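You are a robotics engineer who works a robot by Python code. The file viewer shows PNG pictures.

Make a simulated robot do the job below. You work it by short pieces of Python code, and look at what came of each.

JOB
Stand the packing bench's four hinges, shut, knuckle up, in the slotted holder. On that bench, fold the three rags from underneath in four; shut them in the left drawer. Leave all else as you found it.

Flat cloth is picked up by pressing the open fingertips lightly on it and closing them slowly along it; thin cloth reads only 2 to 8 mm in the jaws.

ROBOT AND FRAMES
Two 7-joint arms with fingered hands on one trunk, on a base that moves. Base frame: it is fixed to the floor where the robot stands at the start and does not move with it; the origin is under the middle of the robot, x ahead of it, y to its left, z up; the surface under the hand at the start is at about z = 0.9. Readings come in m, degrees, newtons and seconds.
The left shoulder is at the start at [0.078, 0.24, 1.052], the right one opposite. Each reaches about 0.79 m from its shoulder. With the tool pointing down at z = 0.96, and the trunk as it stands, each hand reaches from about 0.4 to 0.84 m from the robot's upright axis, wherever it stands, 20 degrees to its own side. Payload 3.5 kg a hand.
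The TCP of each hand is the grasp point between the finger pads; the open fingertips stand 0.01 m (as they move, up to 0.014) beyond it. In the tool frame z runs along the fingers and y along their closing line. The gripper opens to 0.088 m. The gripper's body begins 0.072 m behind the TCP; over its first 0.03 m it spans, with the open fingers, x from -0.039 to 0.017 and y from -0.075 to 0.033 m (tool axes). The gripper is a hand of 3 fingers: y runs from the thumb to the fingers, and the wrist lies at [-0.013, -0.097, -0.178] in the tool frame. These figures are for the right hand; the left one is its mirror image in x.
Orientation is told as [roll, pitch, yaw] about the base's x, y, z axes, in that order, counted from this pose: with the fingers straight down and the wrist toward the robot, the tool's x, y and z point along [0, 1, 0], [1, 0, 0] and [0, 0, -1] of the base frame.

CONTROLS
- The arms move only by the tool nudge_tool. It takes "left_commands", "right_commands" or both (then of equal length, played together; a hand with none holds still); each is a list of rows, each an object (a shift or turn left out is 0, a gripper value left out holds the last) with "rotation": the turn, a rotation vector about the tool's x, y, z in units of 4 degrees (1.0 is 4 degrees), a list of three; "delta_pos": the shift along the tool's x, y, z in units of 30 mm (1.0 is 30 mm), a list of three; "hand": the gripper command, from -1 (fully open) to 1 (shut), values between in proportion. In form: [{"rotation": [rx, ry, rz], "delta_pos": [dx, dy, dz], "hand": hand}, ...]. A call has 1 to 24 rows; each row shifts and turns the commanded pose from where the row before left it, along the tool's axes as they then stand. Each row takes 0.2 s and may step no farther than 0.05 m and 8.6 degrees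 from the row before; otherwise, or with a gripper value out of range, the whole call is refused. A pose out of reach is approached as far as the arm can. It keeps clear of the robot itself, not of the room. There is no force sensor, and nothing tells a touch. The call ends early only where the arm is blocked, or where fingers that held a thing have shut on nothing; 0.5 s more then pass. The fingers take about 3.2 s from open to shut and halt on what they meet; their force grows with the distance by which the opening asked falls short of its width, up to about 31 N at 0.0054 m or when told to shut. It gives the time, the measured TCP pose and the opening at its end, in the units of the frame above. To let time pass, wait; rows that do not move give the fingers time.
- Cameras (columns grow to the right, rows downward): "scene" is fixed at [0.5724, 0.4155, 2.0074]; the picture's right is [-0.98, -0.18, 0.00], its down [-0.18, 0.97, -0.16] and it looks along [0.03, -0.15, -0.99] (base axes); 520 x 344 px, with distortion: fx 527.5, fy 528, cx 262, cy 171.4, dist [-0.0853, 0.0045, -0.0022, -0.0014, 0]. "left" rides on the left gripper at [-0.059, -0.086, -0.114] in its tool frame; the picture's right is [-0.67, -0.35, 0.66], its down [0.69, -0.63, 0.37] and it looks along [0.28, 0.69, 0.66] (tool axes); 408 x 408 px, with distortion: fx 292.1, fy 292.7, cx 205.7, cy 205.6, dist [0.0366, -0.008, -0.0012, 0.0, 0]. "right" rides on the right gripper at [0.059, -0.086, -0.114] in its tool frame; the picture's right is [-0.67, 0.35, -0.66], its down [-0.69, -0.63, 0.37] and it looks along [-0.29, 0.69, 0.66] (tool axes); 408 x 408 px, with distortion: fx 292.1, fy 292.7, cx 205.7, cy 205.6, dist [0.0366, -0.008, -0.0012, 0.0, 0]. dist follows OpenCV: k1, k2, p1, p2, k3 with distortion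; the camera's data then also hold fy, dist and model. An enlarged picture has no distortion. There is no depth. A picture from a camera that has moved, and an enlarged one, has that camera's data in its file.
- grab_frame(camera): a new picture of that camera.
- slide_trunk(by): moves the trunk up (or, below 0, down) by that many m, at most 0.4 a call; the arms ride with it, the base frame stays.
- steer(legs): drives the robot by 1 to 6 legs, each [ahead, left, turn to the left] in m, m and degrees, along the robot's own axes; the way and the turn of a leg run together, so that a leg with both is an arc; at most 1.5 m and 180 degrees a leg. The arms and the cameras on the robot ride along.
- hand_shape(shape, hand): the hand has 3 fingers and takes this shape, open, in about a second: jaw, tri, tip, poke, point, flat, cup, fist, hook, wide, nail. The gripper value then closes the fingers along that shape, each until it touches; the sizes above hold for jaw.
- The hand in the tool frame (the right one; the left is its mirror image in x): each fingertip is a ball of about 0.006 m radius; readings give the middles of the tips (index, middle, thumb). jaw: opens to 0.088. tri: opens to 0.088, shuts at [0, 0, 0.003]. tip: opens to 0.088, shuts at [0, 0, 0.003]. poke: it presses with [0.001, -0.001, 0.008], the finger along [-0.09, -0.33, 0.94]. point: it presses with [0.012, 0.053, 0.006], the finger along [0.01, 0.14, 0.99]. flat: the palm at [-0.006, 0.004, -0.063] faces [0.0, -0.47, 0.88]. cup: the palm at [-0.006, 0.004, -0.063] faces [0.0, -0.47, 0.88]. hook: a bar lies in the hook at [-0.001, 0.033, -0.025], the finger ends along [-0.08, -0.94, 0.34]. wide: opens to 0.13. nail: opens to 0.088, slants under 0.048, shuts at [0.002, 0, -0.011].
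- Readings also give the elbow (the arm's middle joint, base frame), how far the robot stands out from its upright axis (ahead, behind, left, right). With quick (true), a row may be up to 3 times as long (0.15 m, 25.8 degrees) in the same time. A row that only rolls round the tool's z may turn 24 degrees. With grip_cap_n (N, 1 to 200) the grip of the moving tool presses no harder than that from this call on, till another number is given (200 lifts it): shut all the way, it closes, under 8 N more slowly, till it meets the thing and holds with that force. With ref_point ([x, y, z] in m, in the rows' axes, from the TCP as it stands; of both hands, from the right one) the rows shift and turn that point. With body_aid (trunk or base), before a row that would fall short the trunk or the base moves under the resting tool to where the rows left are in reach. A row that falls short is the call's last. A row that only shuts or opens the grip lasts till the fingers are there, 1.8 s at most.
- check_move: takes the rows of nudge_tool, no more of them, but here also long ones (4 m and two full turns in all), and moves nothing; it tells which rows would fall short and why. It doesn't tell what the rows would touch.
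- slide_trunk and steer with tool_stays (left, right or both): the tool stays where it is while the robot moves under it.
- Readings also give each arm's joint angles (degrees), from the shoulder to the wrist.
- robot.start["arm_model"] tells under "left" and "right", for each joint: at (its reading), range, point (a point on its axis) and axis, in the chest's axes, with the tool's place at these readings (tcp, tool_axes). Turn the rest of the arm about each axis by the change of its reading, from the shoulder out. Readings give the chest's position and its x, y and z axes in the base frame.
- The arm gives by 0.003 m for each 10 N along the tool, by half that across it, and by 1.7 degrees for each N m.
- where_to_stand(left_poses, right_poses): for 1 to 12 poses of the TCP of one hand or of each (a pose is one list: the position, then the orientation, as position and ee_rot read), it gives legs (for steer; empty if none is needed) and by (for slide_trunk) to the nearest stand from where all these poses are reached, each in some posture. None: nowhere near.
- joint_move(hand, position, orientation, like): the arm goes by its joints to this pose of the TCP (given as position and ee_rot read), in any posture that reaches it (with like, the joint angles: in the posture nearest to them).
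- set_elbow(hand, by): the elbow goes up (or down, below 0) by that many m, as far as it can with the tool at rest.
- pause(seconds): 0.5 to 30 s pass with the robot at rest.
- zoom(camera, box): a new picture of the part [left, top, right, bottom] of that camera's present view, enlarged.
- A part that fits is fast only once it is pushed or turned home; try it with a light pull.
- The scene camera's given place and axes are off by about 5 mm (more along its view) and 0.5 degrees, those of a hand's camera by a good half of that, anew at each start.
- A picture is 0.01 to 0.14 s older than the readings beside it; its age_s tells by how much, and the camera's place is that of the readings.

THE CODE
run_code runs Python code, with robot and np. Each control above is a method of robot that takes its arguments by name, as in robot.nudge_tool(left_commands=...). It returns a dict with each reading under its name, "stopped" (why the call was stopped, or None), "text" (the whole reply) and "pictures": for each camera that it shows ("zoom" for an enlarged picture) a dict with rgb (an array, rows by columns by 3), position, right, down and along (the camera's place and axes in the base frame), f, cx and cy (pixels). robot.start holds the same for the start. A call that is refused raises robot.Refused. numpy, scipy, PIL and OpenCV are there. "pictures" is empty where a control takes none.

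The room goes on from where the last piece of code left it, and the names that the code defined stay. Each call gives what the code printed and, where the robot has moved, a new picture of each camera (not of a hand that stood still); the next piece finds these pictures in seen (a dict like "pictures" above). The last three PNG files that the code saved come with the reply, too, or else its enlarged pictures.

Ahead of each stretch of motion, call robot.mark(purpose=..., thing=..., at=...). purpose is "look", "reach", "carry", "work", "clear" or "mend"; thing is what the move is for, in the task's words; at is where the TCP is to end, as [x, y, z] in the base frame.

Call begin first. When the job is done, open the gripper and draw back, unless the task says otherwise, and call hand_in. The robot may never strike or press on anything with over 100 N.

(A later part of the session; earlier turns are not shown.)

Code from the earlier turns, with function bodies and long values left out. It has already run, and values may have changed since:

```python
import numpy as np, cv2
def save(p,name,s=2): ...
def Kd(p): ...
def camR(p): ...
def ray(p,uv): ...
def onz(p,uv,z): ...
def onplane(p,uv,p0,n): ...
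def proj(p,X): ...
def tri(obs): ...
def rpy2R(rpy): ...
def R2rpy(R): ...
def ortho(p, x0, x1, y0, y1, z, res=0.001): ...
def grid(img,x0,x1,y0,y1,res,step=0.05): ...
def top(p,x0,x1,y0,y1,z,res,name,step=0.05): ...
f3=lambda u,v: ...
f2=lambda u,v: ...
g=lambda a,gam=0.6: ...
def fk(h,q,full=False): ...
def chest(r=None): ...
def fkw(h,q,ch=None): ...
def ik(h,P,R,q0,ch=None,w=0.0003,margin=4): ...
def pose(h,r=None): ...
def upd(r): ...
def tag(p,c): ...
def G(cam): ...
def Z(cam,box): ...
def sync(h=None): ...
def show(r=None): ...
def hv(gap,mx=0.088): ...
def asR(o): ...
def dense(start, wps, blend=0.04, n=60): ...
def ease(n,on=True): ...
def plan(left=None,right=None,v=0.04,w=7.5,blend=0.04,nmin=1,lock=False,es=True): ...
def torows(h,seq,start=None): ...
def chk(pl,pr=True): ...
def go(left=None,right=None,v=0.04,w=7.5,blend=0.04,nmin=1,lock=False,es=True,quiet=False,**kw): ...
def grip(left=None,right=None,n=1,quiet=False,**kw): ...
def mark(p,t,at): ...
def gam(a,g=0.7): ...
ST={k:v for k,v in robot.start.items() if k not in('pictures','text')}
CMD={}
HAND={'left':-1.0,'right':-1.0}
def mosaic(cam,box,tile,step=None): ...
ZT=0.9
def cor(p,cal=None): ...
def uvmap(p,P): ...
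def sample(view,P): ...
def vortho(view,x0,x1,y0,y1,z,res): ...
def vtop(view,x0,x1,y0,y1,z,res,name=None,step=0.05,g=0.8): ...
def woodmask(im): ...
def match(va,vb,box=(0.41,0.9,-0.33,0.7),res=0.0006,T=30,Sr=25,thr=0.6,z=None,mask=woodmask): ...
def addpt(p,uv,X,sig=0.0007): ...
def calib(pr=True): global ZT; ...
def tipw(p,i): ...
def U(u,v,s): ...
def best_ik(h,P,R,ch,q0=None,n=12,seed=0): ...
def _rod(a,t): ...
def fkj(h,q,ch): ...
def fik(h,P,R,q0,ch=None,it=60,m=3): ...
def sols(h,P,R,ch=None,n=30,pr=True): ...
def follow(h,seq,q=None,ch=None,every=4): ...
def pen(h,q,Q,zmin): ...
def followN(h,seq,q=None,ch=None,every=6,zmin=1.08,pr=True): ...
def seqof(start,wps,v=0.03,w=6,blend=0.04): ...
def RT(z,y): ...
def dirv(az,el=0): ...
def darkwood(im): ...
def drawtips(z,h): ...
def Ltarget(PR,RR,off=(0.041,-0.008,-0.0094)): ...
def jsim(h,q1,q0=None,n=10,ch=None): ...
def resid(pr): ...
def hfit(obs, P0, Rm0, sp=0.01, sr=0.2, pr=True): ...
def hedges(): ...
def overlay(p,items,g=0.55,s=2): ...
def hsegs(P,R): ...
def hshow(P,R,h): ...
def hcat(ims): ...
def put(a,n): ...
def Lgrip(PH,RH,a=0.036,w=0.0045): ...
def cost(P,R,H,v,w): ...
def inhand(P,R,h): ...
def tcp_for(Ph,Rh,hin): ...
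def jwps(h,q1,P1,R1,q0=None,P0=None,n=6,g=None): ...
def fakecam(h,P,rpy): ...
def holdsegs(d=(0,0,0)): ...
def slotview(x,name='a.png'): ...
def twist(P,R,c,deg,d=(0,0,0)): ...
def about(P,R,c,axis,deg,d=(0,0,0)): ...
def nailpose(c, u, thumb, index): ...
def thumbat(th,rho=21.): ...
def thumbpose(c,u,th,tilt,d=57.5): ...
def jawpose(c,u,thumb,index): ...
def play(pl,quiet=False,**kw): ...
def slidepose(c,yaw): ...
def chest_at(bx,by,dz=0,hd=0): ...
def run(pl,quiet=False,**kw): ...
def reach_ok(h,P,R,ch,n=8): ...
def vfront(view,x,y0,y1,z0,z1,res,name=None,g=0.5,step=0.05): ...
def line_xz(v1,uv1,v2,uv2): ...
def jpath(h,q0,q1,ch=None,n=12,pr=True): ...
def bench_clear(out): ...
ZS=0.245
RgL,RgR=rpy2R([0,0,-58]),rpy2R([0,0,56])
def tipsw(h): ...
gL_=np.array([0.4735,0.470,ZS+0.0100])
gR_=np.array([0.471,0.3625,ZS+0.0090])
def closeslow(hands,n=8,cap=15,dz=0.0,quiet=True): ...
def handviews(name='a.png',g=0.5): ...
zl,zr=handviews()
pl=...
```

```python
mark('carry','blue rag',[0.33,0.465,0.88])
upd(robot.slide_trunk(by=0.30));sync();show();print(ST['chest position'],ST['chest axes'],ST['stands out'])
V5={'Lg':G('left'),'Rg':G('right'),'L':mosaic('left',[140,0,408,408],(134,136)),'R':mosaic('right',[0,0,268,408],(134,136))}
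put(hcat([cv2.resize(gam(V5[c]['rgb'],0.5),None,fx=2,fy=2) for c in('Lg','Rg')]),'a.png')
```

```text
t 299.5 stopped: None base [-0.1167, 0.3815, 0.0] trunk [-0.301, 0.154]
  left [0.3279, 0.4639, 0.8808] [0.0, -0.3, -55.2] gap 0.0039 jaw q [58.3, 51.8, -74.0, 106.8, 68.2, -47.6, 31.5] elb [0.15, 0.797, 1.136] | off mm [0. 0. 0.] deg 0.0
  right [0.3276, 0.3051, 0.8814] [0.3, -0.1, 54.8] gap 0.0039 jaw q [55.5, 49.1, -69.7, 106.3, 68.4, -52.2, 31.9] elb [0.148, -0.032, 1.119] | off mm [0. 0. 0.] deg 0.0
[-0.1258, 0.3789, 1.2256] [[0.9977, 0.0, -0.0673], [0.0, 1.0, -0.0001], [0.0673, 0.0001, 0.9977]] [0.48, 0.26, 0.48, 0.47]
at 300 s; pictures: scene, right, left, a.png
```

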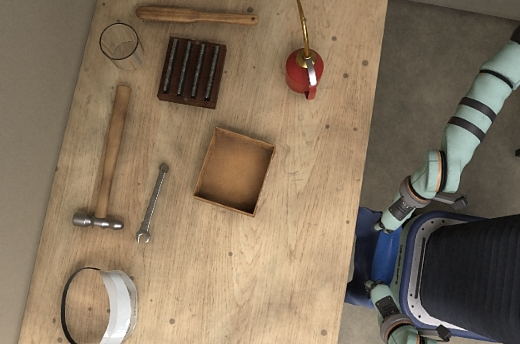

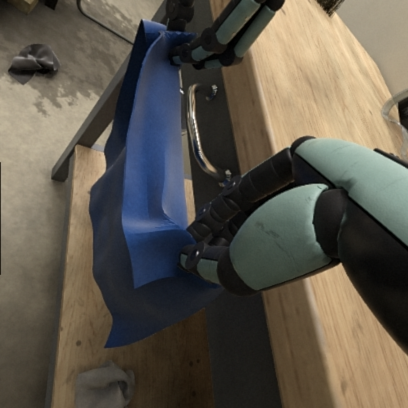

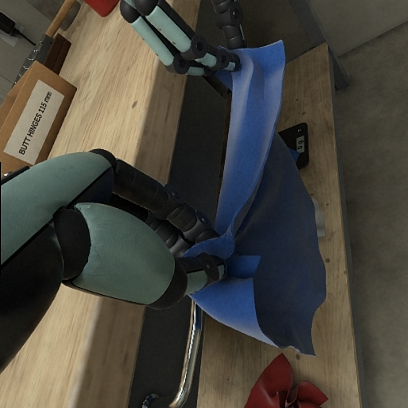

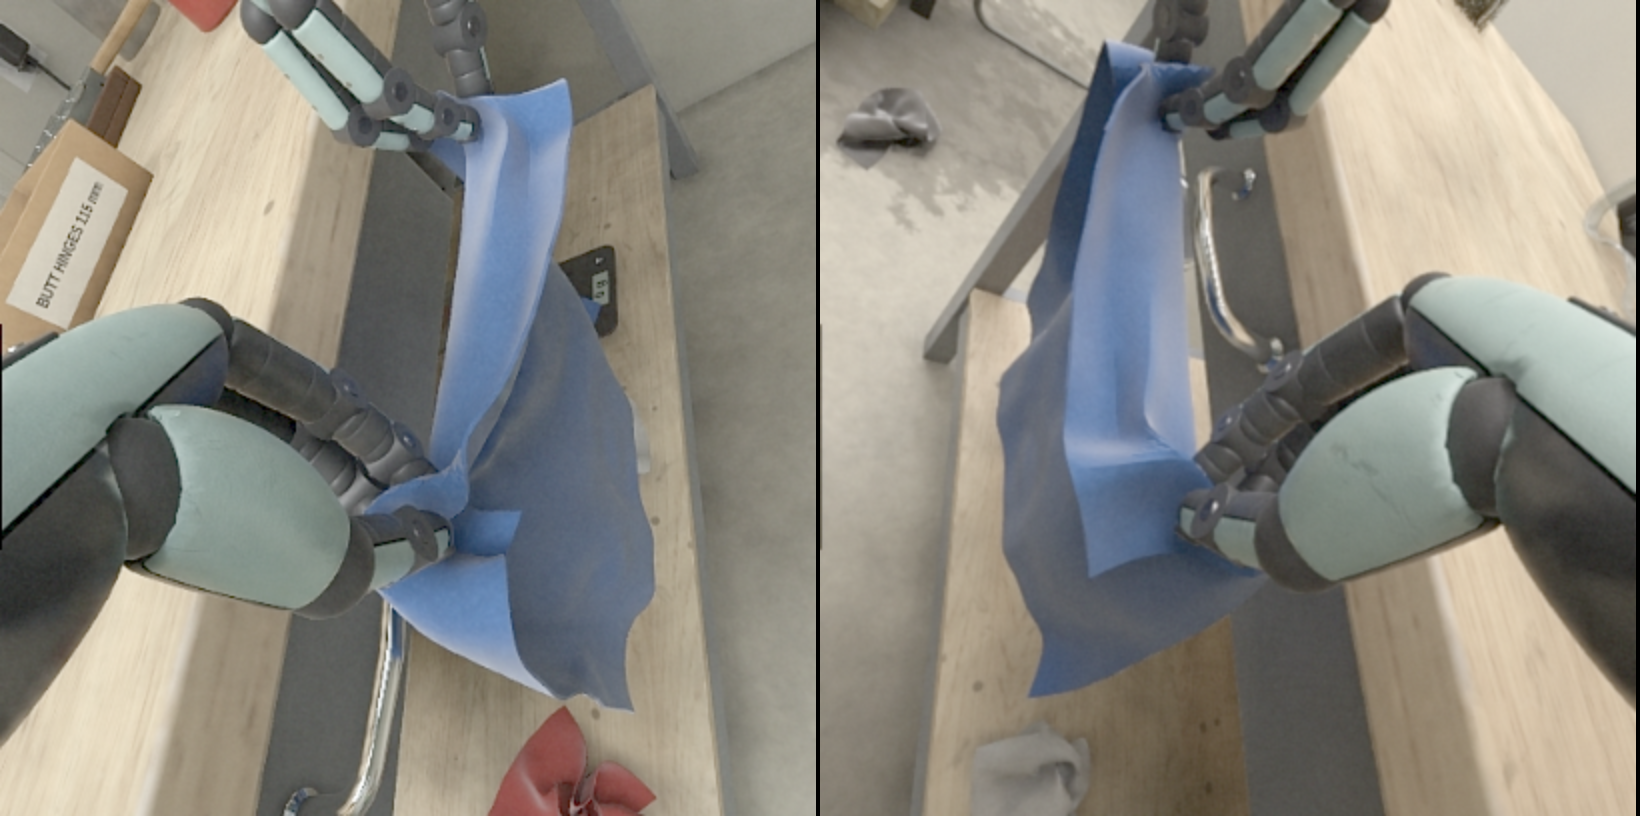

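```python
L_,R_=cor(V5['Lg']),cor(V5['Rg'])
for n,a,b in [('low left',(632,708),(1003-820,382)),('low right',(600,303),(1031-820,695)),('top right',(568,80),(1090-820,576)),('post',(297,803),(1247-820,182))]:
    X,e=tri([(L_,U(*a,2)),(R_,U(*b,2))]);print(n,X.round(3),np.round(e,4))
zh=Z('right',[165,70,255,200]);zh2=Z('left',[125,290,225,408])
put(hcat([cv2.resize(gam(p['rgb'],0.5),None,fx=2,fy=2) for p in (zh2,zh)]),'a.png')
```

```text
low left [0.394 0.5   0.57 ] [0.0087 0.0087]
low right [0.363 0.267 0.688] [0.0003 0.0003]
top right [0.301 0.291 0.856] [0.0026 0.0026]
post [0.446 0.55  0.805] [0.0001 0.0001]
at 300 s; pictures: a.png
```

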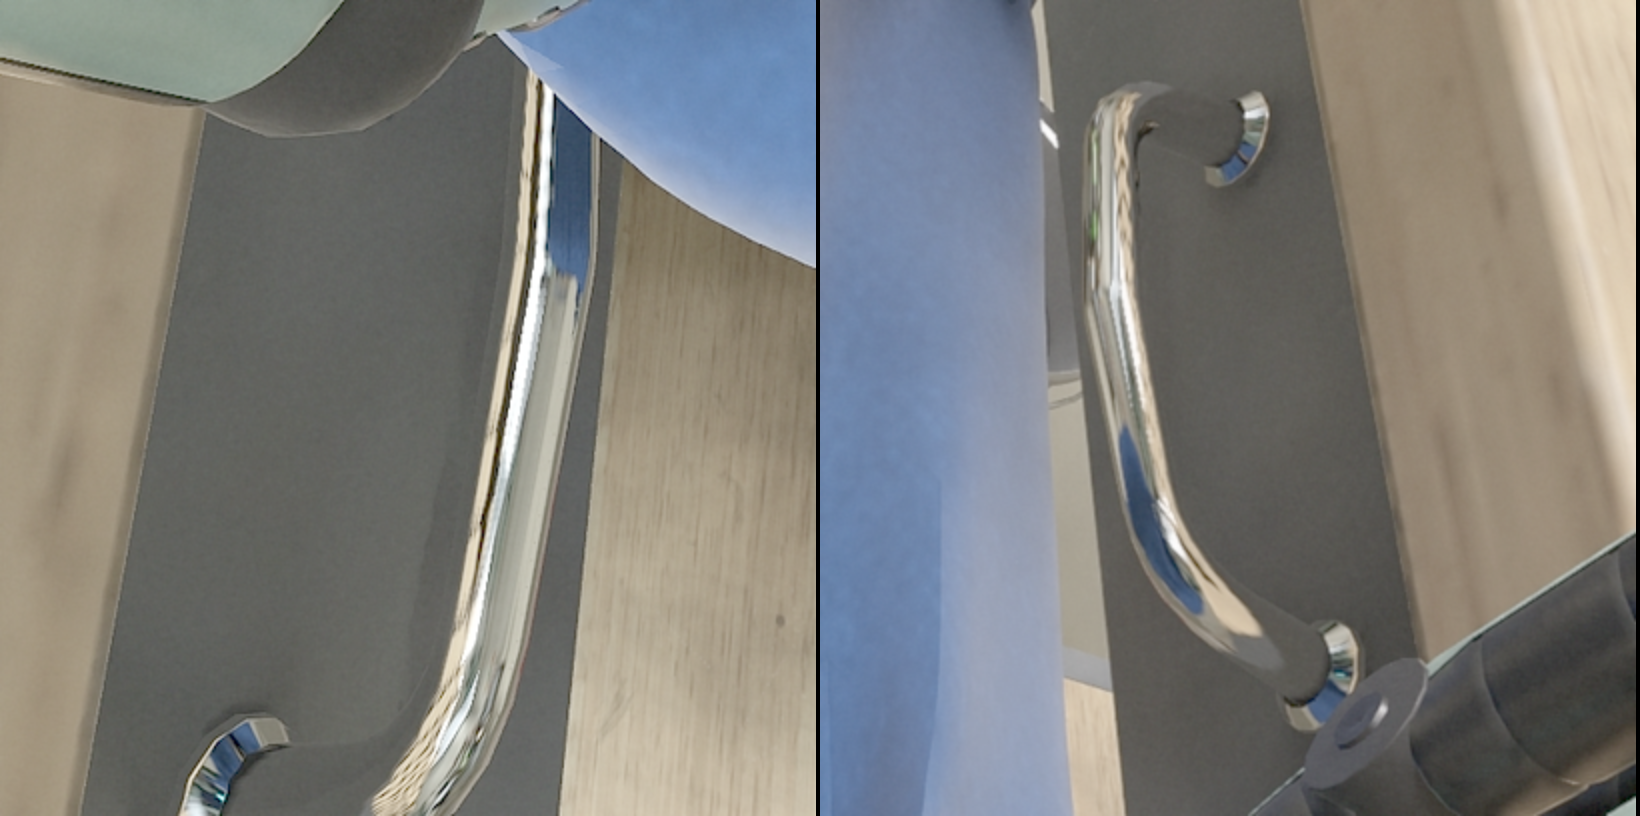

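```python
HV=[zh,zh2]
PL,RL=CMD['left'];PR,RR=CMD['right']
pl=plan(left=[([0.325,0.464,1.05],RL),([0.335,0.464,1.19],RL)],right=[([0.325,0.305,1.05],RR),([0.335,0.305,1.19],RR)],v=0.04,lock=True)
mark('carry','blue rag',[0.52,0.60,1.19]);run(pl)
L_,R_=G('left'),G('right')
put(hcat([cv2.resize(gam(p['rgb'],0.5),None,fx=2,fy=2) for p in(L_,R_)]),'a.png')
```

```text
t 301.9 stopped: None base [-0.1167, 0.3815, 0.0] trunk [-0.301, 0.154]
  left [0.3354, 0.4628, 1.1905] [0.1, 0.0, -55.2] gap 0.0039 jaw q [94.0, 64.8, -63.4, 110.4, 119.0, -74.4, 35.4] elb [0.157, 0.8, 1.317] | off mm [ 0.4 -1.2  0.5] deg 0.3
  right [0.3346, 0.3054, 1.1907] [0.2, -0.2, 54.8] gap 0.0039 jaw q [91.5, 62.0, -59.4, 110.1, 117.4, -77.7, 38.8] elb [0.166, -0.035, 1.305] | off mm [-0.4  0.4  0.7] deg 0.1
at 302 s; pictures: scene, right, left, a.png
```

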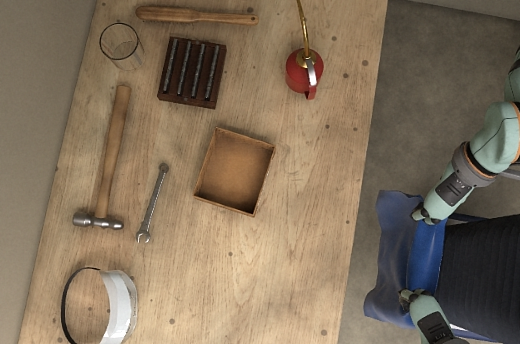

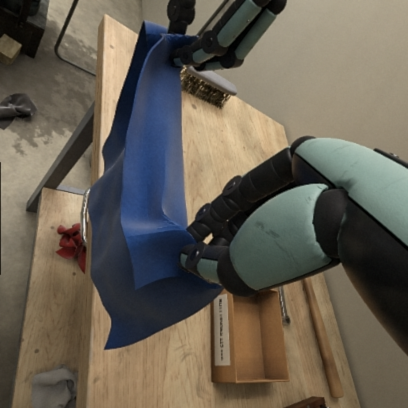

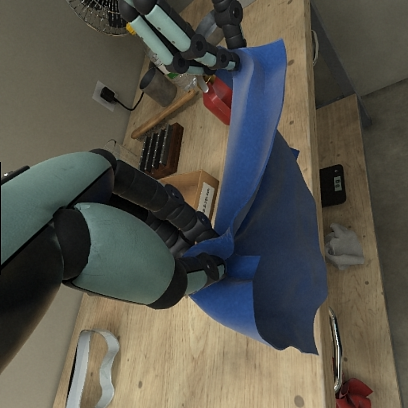

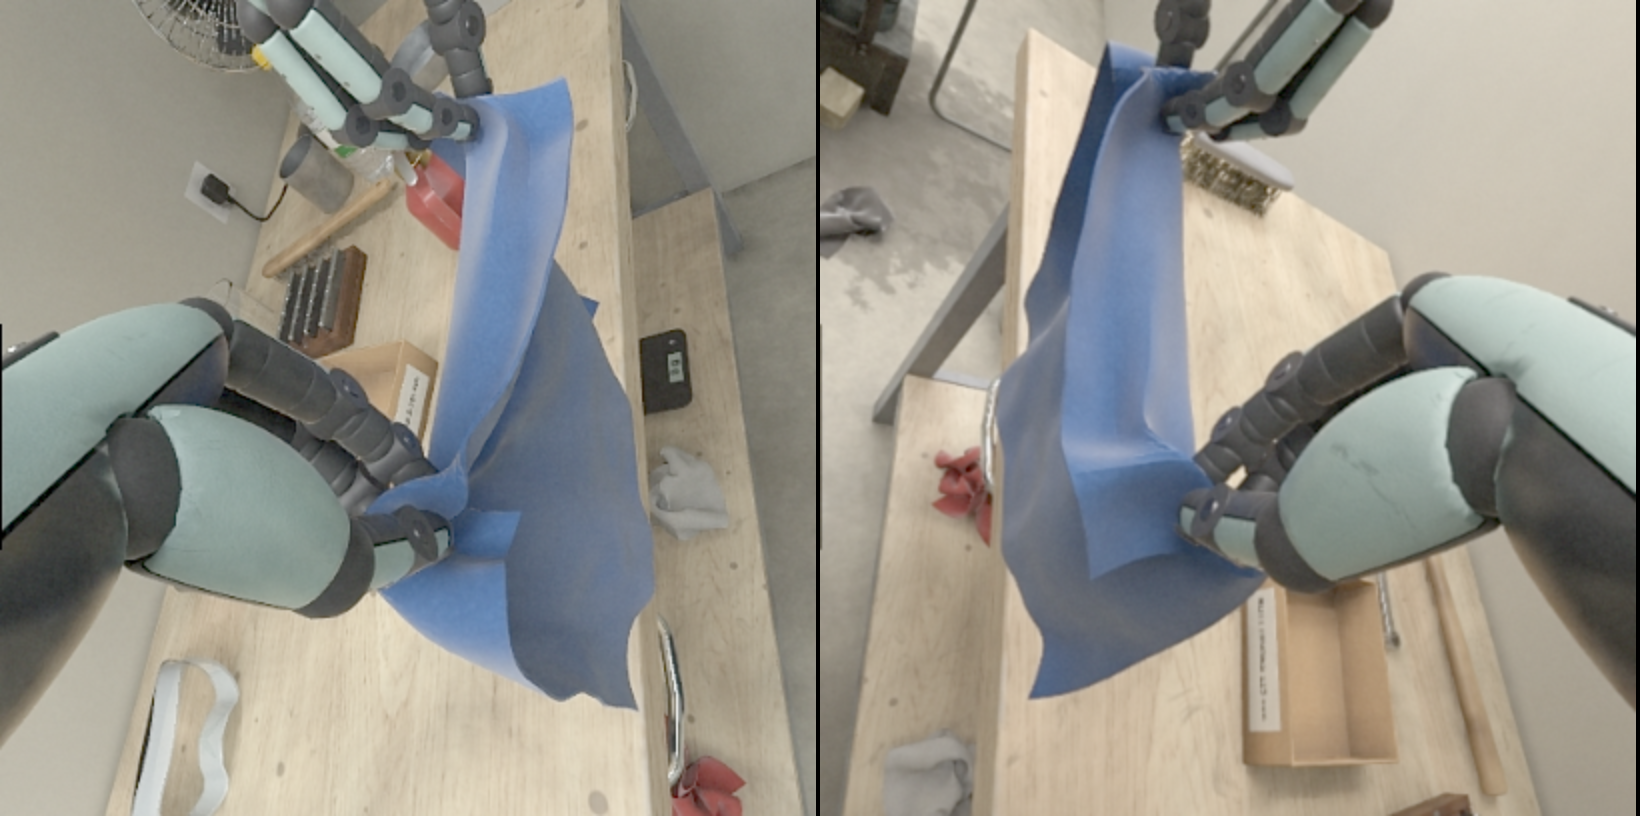

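```python
sc=Z('scene',[350,180,480,330]);print(sc['rgb'].shape);s_=cor(G('scene'))
a=tri([(s_,[379,190.5]),(cor(R_),U(1031-820,698,2)),(cor(L_),U(600,301,2))]);b=tri([(s_,[364,316]),(cor(L_),U(636,709,2))]);print(a,b,np.linalg.norm(a[0]-b[0]))
if min(a[0][2],b[0][2])>0.93:
    upd(robot.steer(legs=[[0.20,0.14,0]]));sync();show()
```

```text
(347, 520, 3)
(array([0.37334586, 0.26362162, 0.99289145]), [0.0021186193868271835, 0.0024572880703626902, 0.0016973564477886583]) (array([0.36592871, 0.50164885, 0.98249089]), [0.0005613000296117484, 0.0005613000296117599]) 0.2383697689650222
t 304.6 stopped: None base [0.0778, 0.5232, 0.0] trunk [-0.301, 0.154]
  left [0.5356, 0.6045, 1.1899] [0.1, 0.0, -55.1] gap 0.0039 jaw q [94.0, 64.9, -63.3, 110.7, 118.9, -74.4, 35.5] elb [0.356, 0.941, 1.317] | off mm [0. 0. 0.] deg 0.0
  right [0.5352, 0.4464, 1.1901] [0.2, -0.1, 54.9] gap 0.0039 jaw q [91.5, 62.1, -59.4, 110.4, 117.4, -77.6, 38.9] elb [0.366, 0.104, 1.305] | off mm [0. 0. 0.] deg 0.0
at 305 s; pictures: scene, right, left, 876_zoom.png
```

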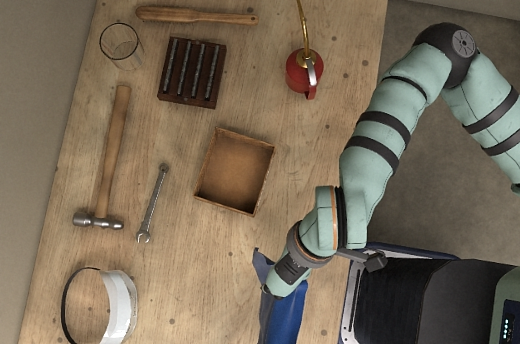

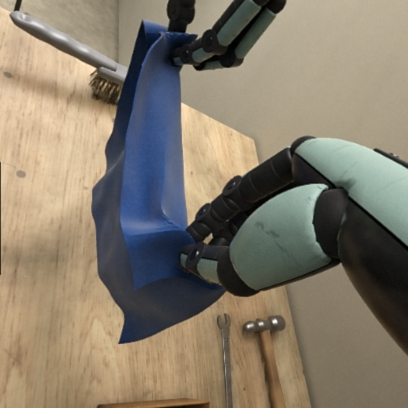

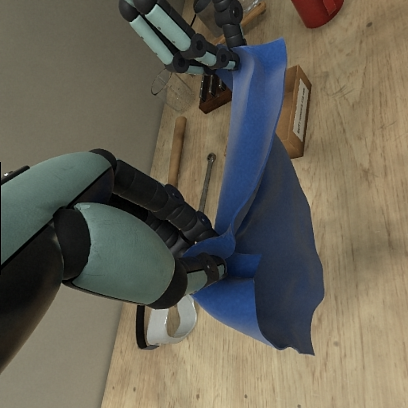

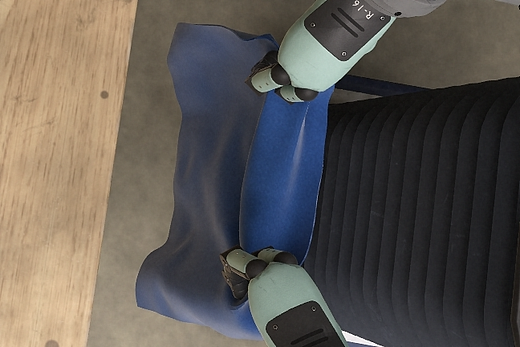

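```python
yl,yr=0.605,0.445;RL,RR=rpy2R([0,0,-55]),rpy2R([0,0,55])
path=[(0.715,1.15),(0.70,1.105),(0.52,0.935),(0.465,0.916)]
pl=plan(left=[([x,yl,z_],RL) for x,z_ in path],right=[([x,yr,z_],RR) for x,z_ in path],v=0.026,lock=True,blend=0.025)
mark('work','blue rag',[0.465,yl,0.916]);run(pl)
put(hcat([cv2.resize(gam(G(c)['rgb'],0.5),None,fx=2,fy=2) for c in('left','right')]),'a.png')
```

```text
t 309.4 stopped: None base [0.0776, 0.5231, 0.0] trunk [-0.301, 0.154]
  left [0.4638, 0.604, 0.9171] [0.3, 0.0, -55.1] gap 0.0023 jaw q [56.8, 57.6, -71.9, 124.4, 63.2, -57.5, 46.7] elb [0.333, 0.961, 1.146] | off mm [-1.2 -1.   1.1] deg 0.3
  right [0.4638, 0.445, 0.9169] [0.1, -0.3, 54.9] gap 0.0039 jaw q [54.3, 54.8, -68.7, 123.8, 63.6, -60.8, 47.0] elb [0.334, 0.084, 1.131] | off mm [-1.2  0.   0.9] deg 0.3
at 309 s; pictures: scene, right, left, a.png
```

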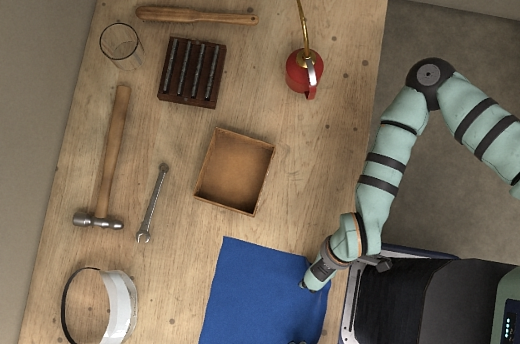

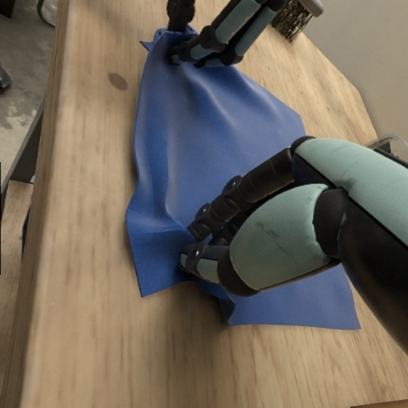

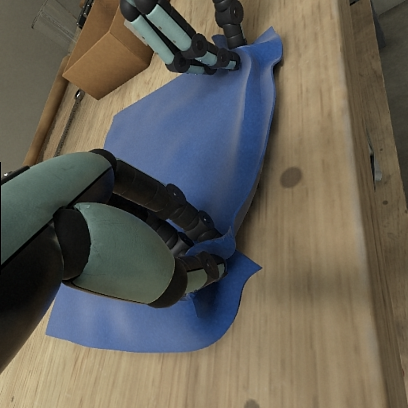

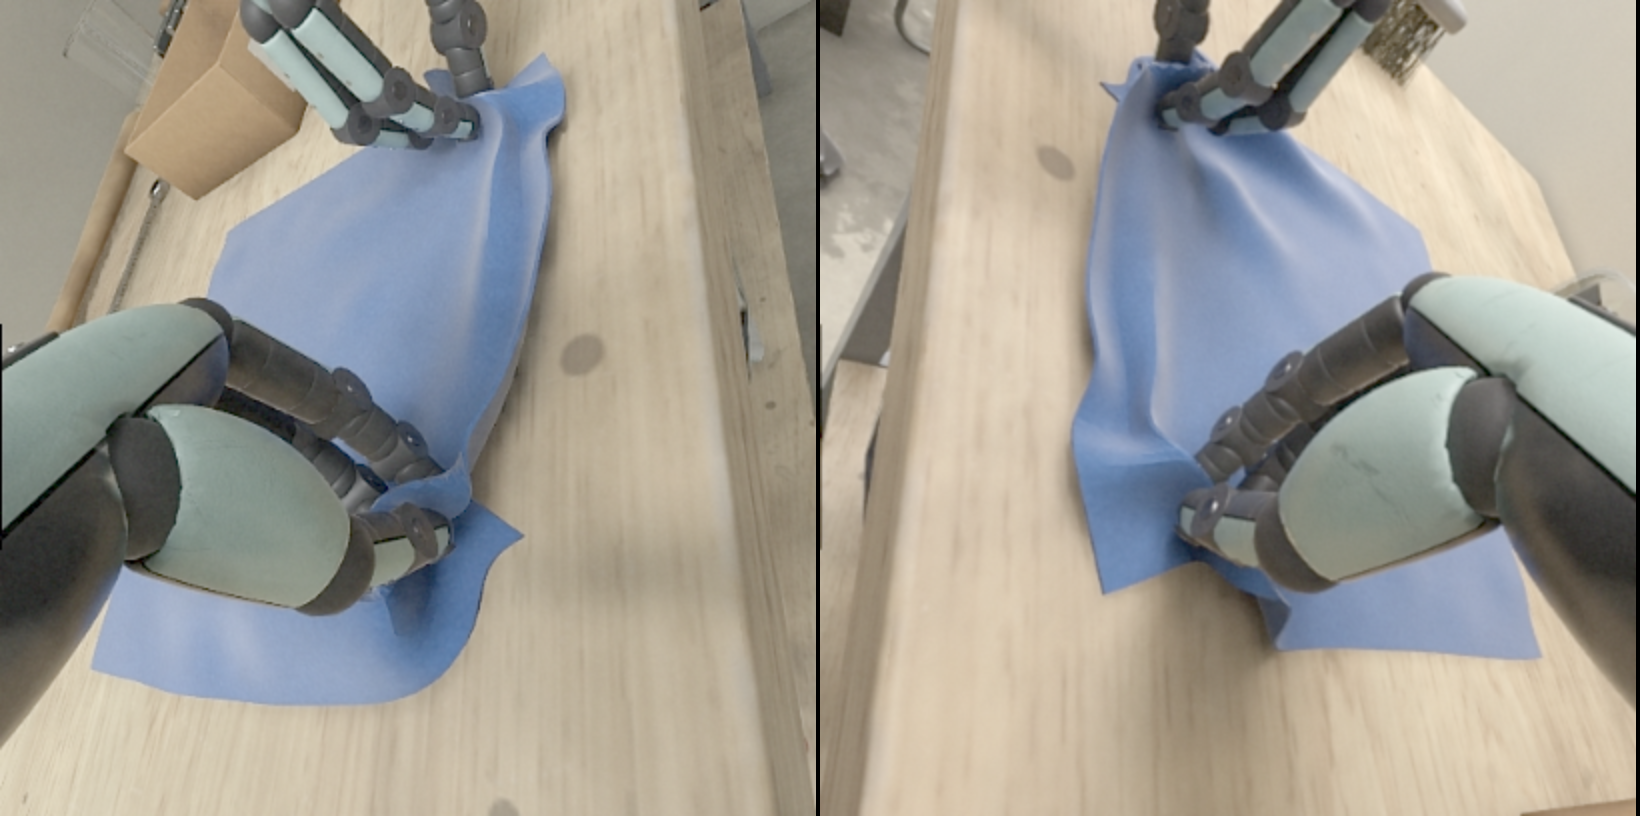

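```python
PL,PR=CMD['left'][0].copy(),CMD['right'][0].copy();PL[2]=PR[2]=0.9122
go(left=[(PL,RL)],right=[(PR,RR)],quiet=True);print(pose('left')[0],pose('right')[0])
def openout(d,n=8):
    # d: {hand:(gap,shift)}: open while shifting towards the thumb side
    pl={}
    for h,(gp,sh) in d.items():
        P,R=CMD[h];g0=hv(0.004)
        pl[h]=[(P-R[:,1]*sh*(i+1)/n,R,g0+(hv(gp)-g0)*(i+1)/n) for i in range(n)];pl[h]+=[pl[h][-1]]
    return pl
mark('clear','blue rag',PL+[0,0.03,0.07])
pl=openout({'left':(0.042,0.019),'right':(0.03,0.012)})
play(pl,quiet=True)
PL,PR=CMD['left'][0].copy(),CMD['right'][0].copy()
go(left=[(PL+[0,0,0.025],RL),(PL+[-0.005,0.015,0.07],[0,0,-48],hv(0.03))],right=[(PR+[0,0,0.025],RR),(PR+[-0.005,-0.015,0.07],[0,0,48],hv(0.03))],v=0.025)
def ragviews(box=(0.38,0.74,0.35,0.71),z=None,res=0.0005,g=0.55,name='a.png',cams=('scene','left','right')):
    z=ZT+0.003 if z is None else z;out={};ims=[]
    C=np.array([[x,y,z] for x in np.linspace(box[0],box[1],7) for y in np.linspace(box[2],box[3],7)])
    for c in cams:
        p=G(c);H,W=p['rgb'].shape[:2];u,v=uvmap(cor(p),C);ok=u>-1e3
        if ok.sum()<3: continue
        b=[int(np.clip(u[ok].min(),0,W-30)),int(np.clip(v[ok].min(),0,H-30)),int(np.clip(u[ok].max(),30,W)),int(np.clip(v[ok].max(),30,H))]
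        nx=max(1,int(np.ceil((b[2]-b[0])/140)));ny=max(1,int(np.ceil((b[3]-b[1])/(95 if c=='scene' else 140))))
        xs=np.linspace(b[0],b[2],nx+1);ys=np.linspace(b[1],b[3],ny+1)
        out[c]=[Z(c,[max(xs[i]-6,0),max(ys[j]-6,0),min(xs[i+1]+6,W),min(ys[j+1]+6,H)]) for i in range(nx) for j in range(ny)]
        ims.append(vtop(out[c],*box,z,res,g=g if c!='scene' else 0.8,step=0.02))
    put(hcat(ims),name);return out
RV=ragviews(res=0.00056)
```

```text
[0.4636 0.6039 0.9135] [0.4642 0.4444 0.9131]
t 313.6 stopped: None base [0.0776, 0.5231, 0.0] trunk [-0.301, 0.154]
  left [0.4498, 0.6343, 0.9817] [0.2, -0.1, -47.9] gap 0.0299 jaw q [61.1, 67.8, -67.5, 135.5, 69.8, -63.9, 58.3] elb [0.316, 0.99, 1.195] | off mm [ 0.7 -1.3 -0.5] deg 0.2
  right [0.4513, 0.4198, 0.9829] [-0.2, -0.1, 48.2] gap 0.0308 jaw q [59.6, 63.4, -64.6, 134.6, 70.8, -68.9, 60.0] elb [0.327, 0.06, 1.178] | off mm [-1.8 -0.4  0.7] deg 0.3
at 314 s; pictures: scene, right, left, a.png
```

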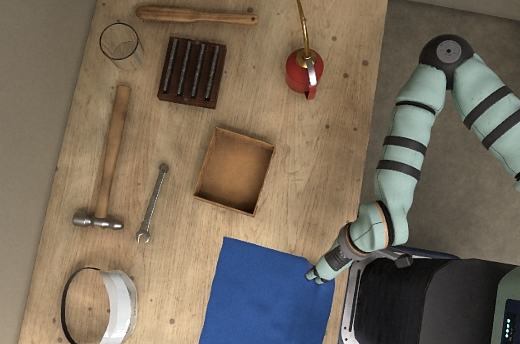

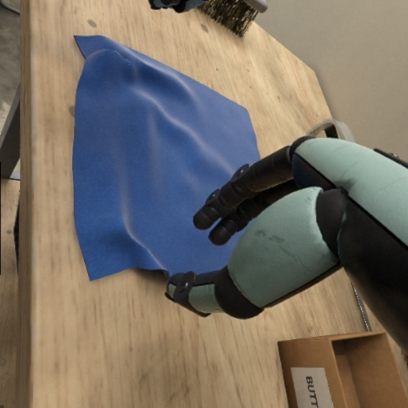

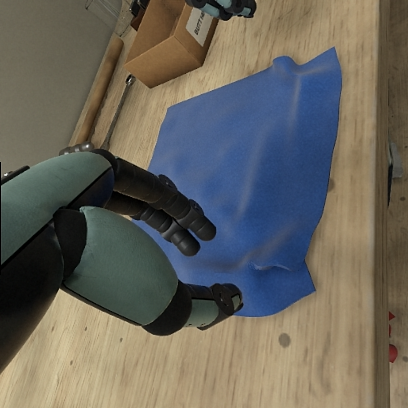

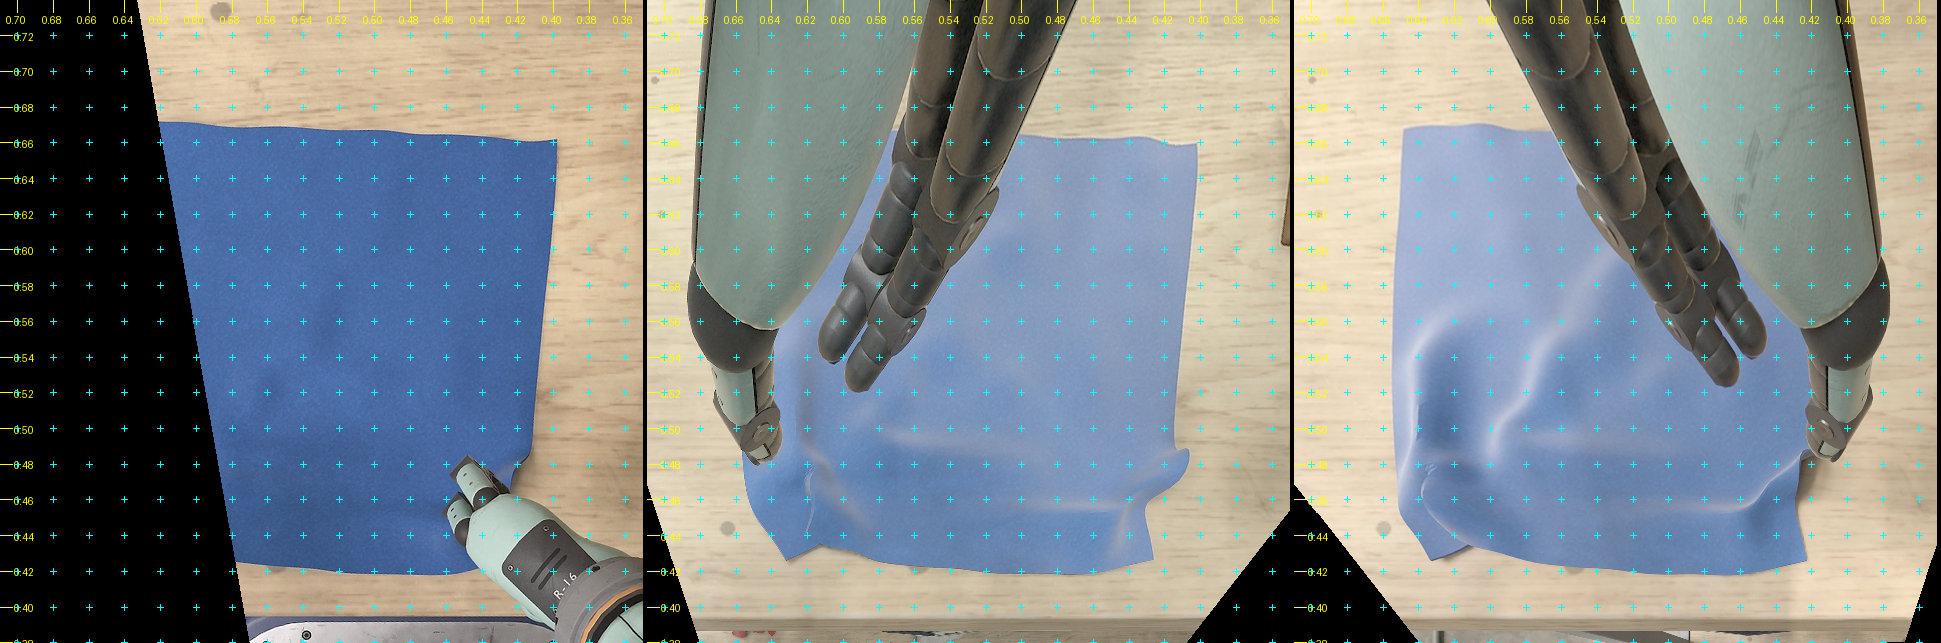

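```python
ZC=0.9100
def u2(az): return np.array([np.cos(np.radians(az)),np.sin(np.radians(az)),0])
def cornerpinch(c,az,inset=0.031): return np.array([c[0],c[1],ZC])+u2(az)*inset
gL_=cornerpinch((0.4262,0.6325),-24);gR_=cornerpinch((0.4255,0.4228),47);print(gL_,gR_)
RgL,RgR=rpy2R([0,0,-28]),rpy2R([0,0,47])
sync()
pl=plan(left=[(gL_+[0,0,0.022],RgL,hv(0.029)),(gL_+[0,0,0.008],RgL)],right=[(gR_+[0,0,0.022],RgR,hv(0.029)),(gR_+[0,0,0.008],RgR)],v=0.02,lock=True)
for h,g_,R_ in(('left',gL_,RgL),('right',gR_,RgR)): pl[h]+=[(g_+[0,0,0.003],R_,hv(0.029)),(g_,R_,hv(0.029))]
mark('reach','blue rag',gL_);run(pl)
print(tipsw('left').round(4),tipsw('right').round(4))
zl,zr=handviews()
```

```text
[0.45451991 0.61989116 0.91      ] [0.44664195 0.44547196 0.91      ]
t 315.2 stopped: None base [0.0776, 0.5231, 0.0] trunk [-0.301, 0.154]
  left [0.4543, 0.6198, 0.9105] [0.0, 0.1, -28.1] gap 0.0301 jaw q [51.7, 55.2, -71.1, 131.4, 50.9, -80.5, 87.6] elb [0.324, 0.958, 1.121] | off mm [-0.2 -0.1  0.5] deg 0.1
  right [0.4469, 0.445, 0.9107] [0.4, -0.1, 47.0] gap 0.0306 jaw q [51.4, 53.7, -69.0, 128.2, 56.3, -68.3, 62.2] elb [0.328, 0.085, 1.117] | off mm [ 0.3 -0.5  0.7] deg 0.4
[[0.4709 0.6052 0.9082]
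 [0.4767 0.618  0.9077]
 [0.4358 0.6292 0.9089]] [[0.4568 0.4626 0.9085]
 [0.4672 0.4536 0.9083]
 [0.4315 0.429  0.9091]]
at 315 s; pictures: scene, right, left, a.png
```

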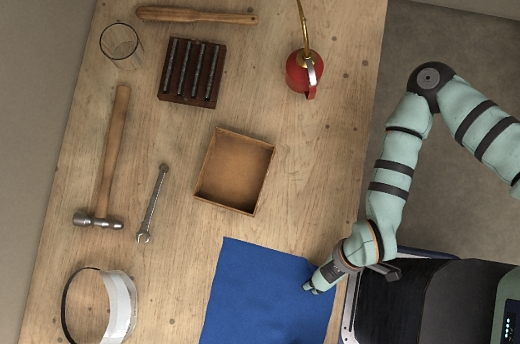

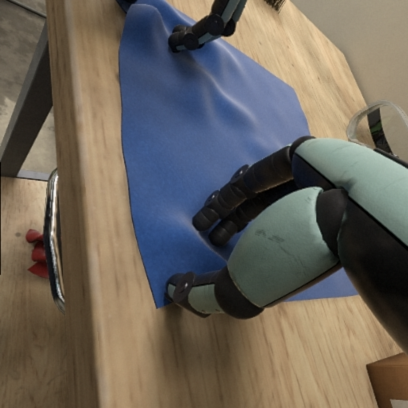

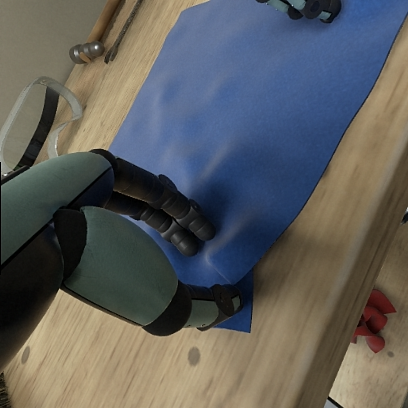

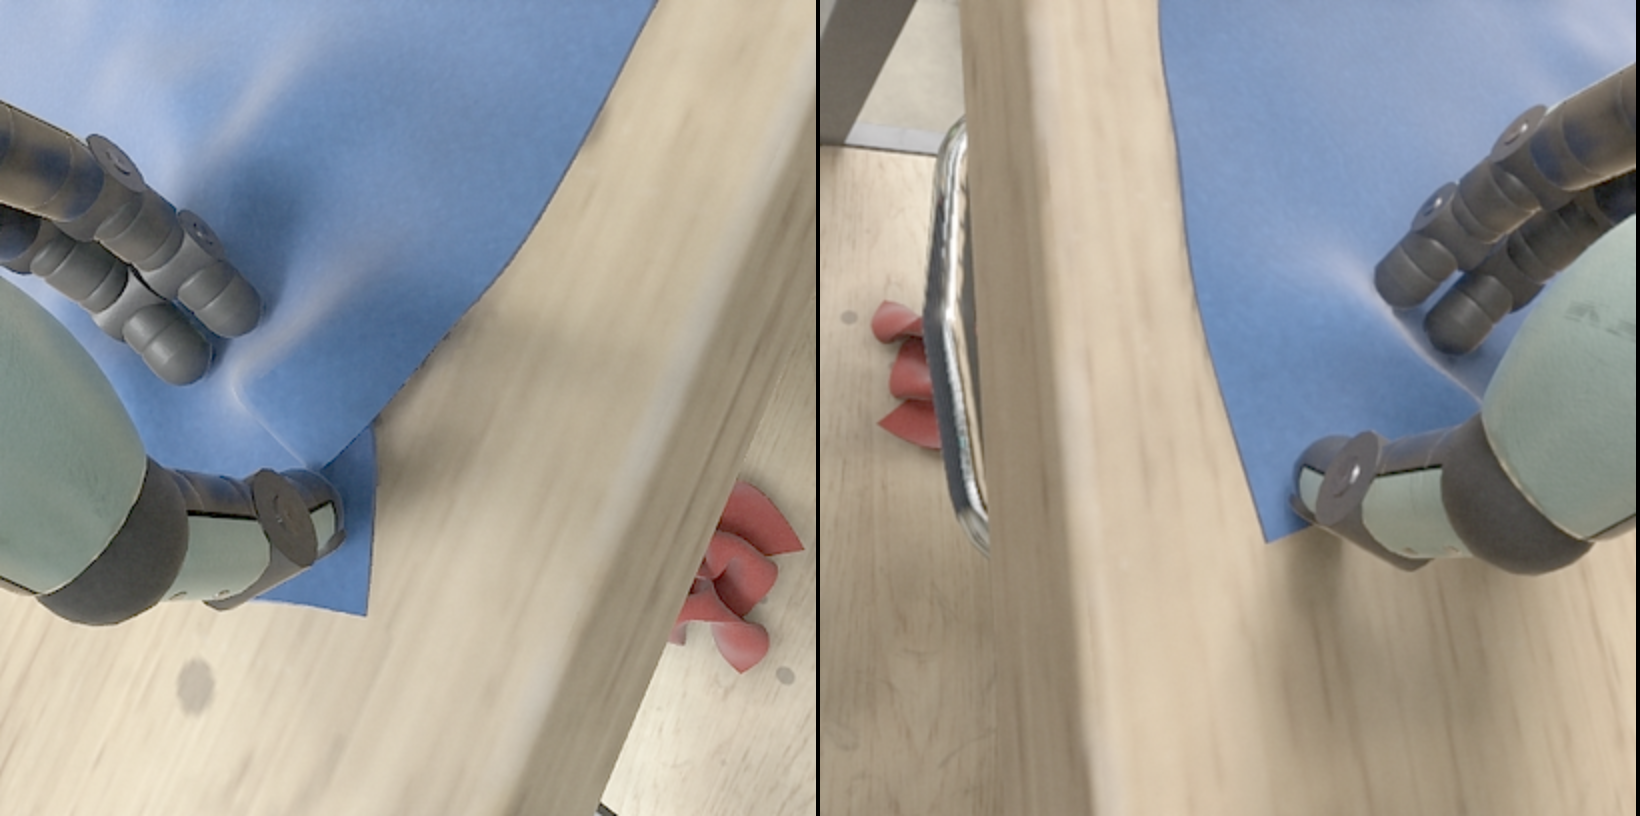

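```python
ZC=0.9082
gL_[2]=gR_[2]=ZC
mark('work','blue rag',[0.452,0.632,ZC])
go(left=[(gL_,RgL)],right=[(gR_,RgR)],quiet=True);print(pose('left')[0],pose('right')[0])
fm=tipsw('left')[:2].mean(0)
seq=[]
for t in np.linspace(0,1,6)[1:]:
    R_=rpy2R([0,0,-28-18*t]);gp=0.029+0.019*t;P_=fm-R_@np.array([0.002,(gp+0.0127)/2,0]);P_[2]=ZC;seq.append((P_,R_,hv(gp)))
play({'left':seq+[seq[-1]]});print(tipsw('left').round(4))
zl,zr=handviews()
```

```text
[0.454  0.6196 0.9103] [0.4467 0.4455 0.9106]
t 317.6 stopped: None base [0.0776, 0.5231, 0.0] trunk [-0.301, 0.154]
  left [0.45, 0.6313, 0.9102] [-0.1, 0.0, -46.1] gap 0.0451 jaw q [54.9, 62.4, -74.6, 129.3, 54.1, -58.5, 60.8] elb [0.315, 0.98, 1.155] | off mm [-0.9 -0.5  2. ] deg 0.1
  right [0.4468, 0.4455, 0.9105] [0.4, -0.2, 47.0] gap 0.0294 jaw q [51.2, 53.5, -69.1, 127.9, 55.9, -68.0, 62.0] elb [0.327, 0.085, 1.116] | off mm [0.2 0.  2.3] deg 0.4
[[0.466  0.6066 0.9068]
 [0.4749 0.6179 0.9068]
 [0.4298 0.6523 0.9082]]
at 318 s; pictures: scene, left, a.png
```

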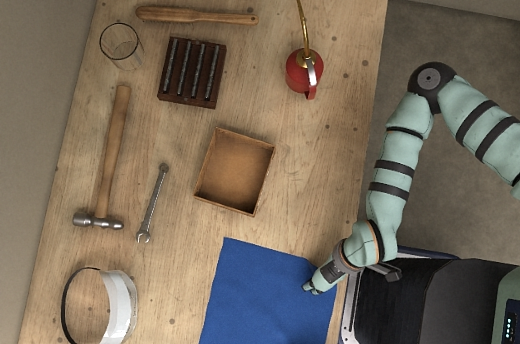

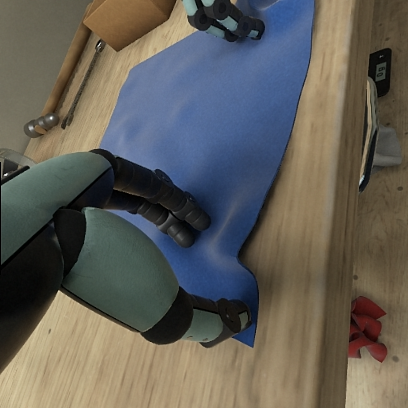

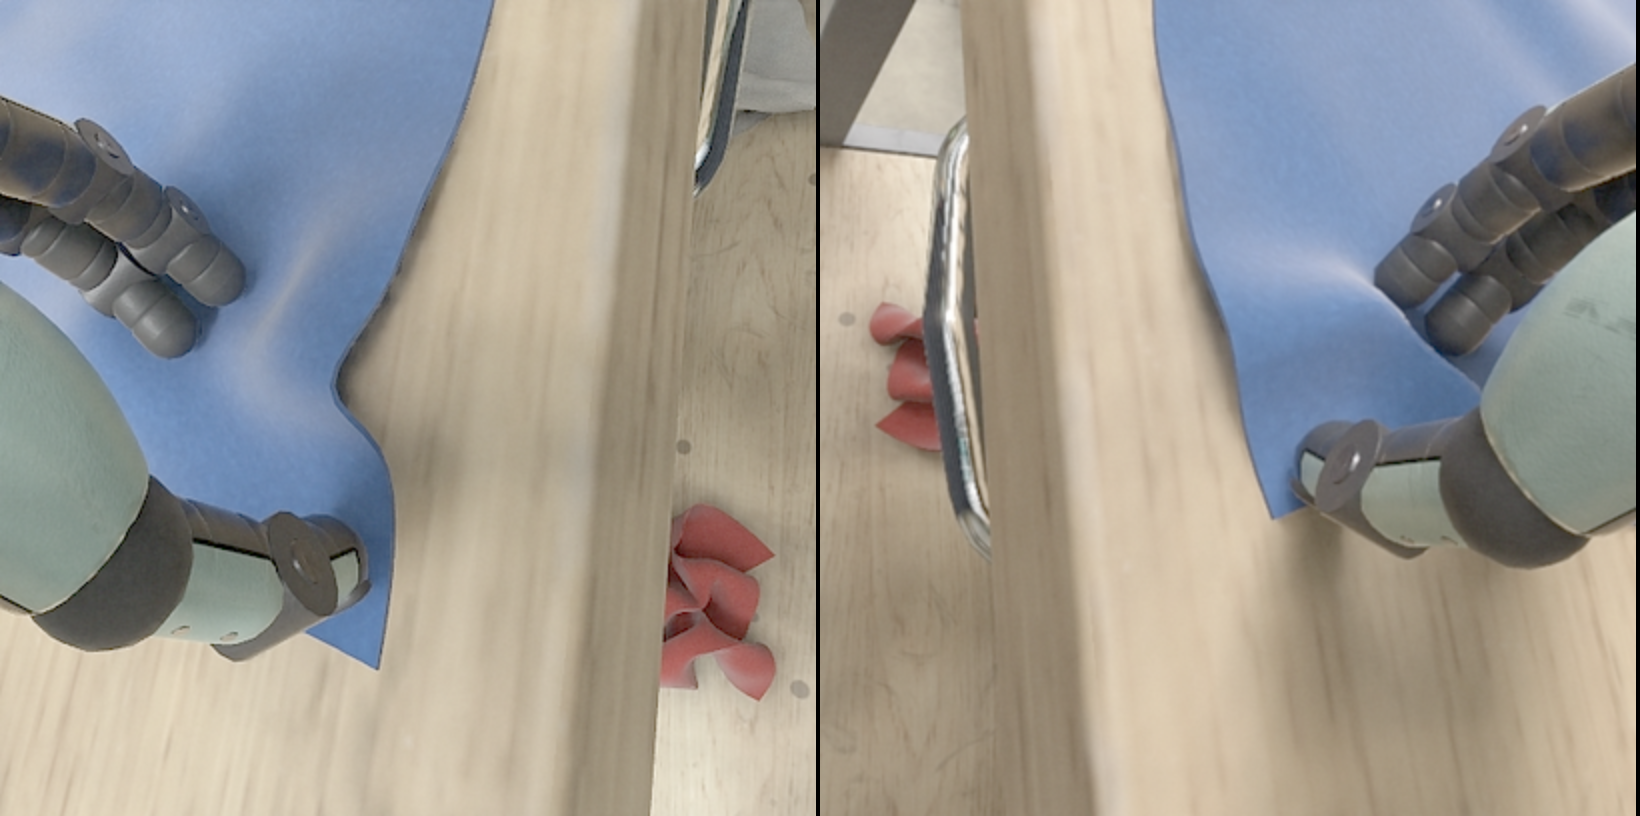

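```python
RgL=rpy2R([0,0,-45]);th=tipsw('left')[2];gL_=th+u2(-45)*0.0205;gL_[2]=ZC;PL=CMD['left'][0]
mark('reach','blue rag',gL_)
play({'left':[(PL+[0,0,0.007],CMD['left'][1],HAND['left']),((PL+gL_)/2+[0,0,0.009],RgL,hv(0.029)),(gL_+[0,0,0.009],RgL,hv(0.029)),(gL_+[0,0,0.007],RgL,hv(0.029)),(gL_+[0,0,0.003],RgL,hv(0.029)),(gL_,RgL,hv(0.029))]},quiet=True)
print(tipsw('left').round(4),ST['left_finger_gap'])
closeslow(['left','right'],n=6)
zl,zr=handviews()
```

```text
[[0.4552 0.62   0.9076]
 [0.4639 0.6308 0.9078]
 [0.4293 0.6525 0.9086]] 0.0292
STOPPED/SHORT stopped in row 1 (left hand): the held thing left the tool; the commanded pose is now the measured one
t 321.0 stopped: stopped in row 1 (left hand): the held thing left the tool; the commanded pose is now the measured one base [0.0776, 0.5231, 0.0] trunk [-0.301, 0.153]
  left [0.4445, 0.6379, 0.9109] [-0.3, 0.0, -45.1] gap 0.029 jaw q [53.7, 63.8, -74.1, 131.1, 53.1, -59.1, 62.4] elb [0.309, 0.986, 1.156] | off mm [0.2 0.1 2.7] deg 0.3
  right [0.4477, 0.4461, 0.9101] [0.4, 0.0, 47.0] gap 0.0177 jaw q [51.4, 53.4, -69.1, 127.8, 56.1, -68.2, 62.0] elb [0.328, 0.086, 1.116] | off mm [1.1 0.6 1.9] deg 0.4
Traceback (most recent call last):
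  File "code157", line 5, in <module>
    closeslow(['left','right'],n=6)
    ~~~~~~~~~^^^^^^^^^^^^^^^^^^^^^^
  File "code147", line 9, in closeslow
    play(pl,quiet=quiet,grip_cap_n=cap)
    ~~~~^^^^^^^^^^^^^^^^^^^^^^^^^^^^^^^
  File "code73", line 13, in play
    print('STOPPED/SHORT',r['stopped']); show(); sync(); raise RuntimeError('stopped')
                                                         ^^^^^^^^^^^^^^^^^^^^^^^^^^^^^
RuntimeError: stopped
at 321 s; pictures: scene, right, left
```

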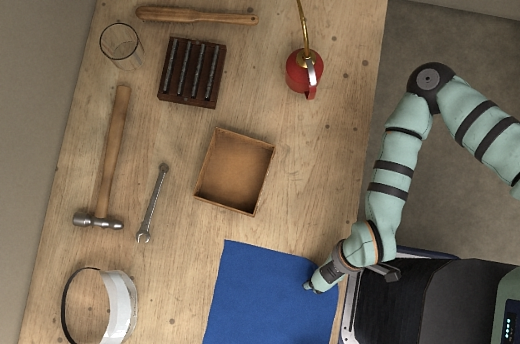

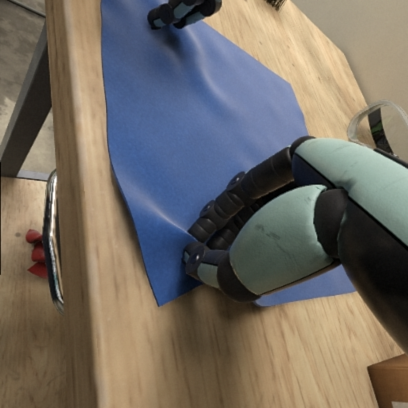

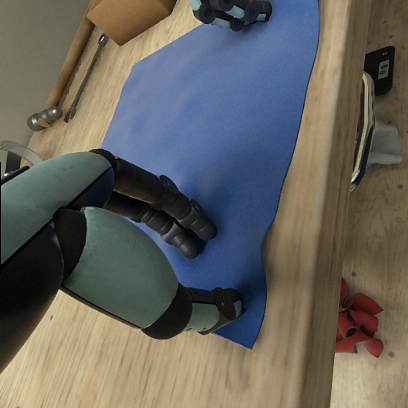

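```python
print(ST['left_fingertips'],ST['right_fingertips'],HAND)
zl,zr=handviews('b.png')
RV=ragviews(res=0.00056,z=ZT+0.001)
```

```text
[[-0.0055, 0.0205, 0.004], [0.0104, 0.0197, 0.004], [0.0002, -0.0237, 0.002]] [[0.0049, 0.0095, 0.0002], [-0.0086, 0.0125, 0.0023], [0.0018, -0.0043, -0.001]] {'left': 1.0, 'right': 1.0}
at 323 s; pictures: b.png, a.png
```

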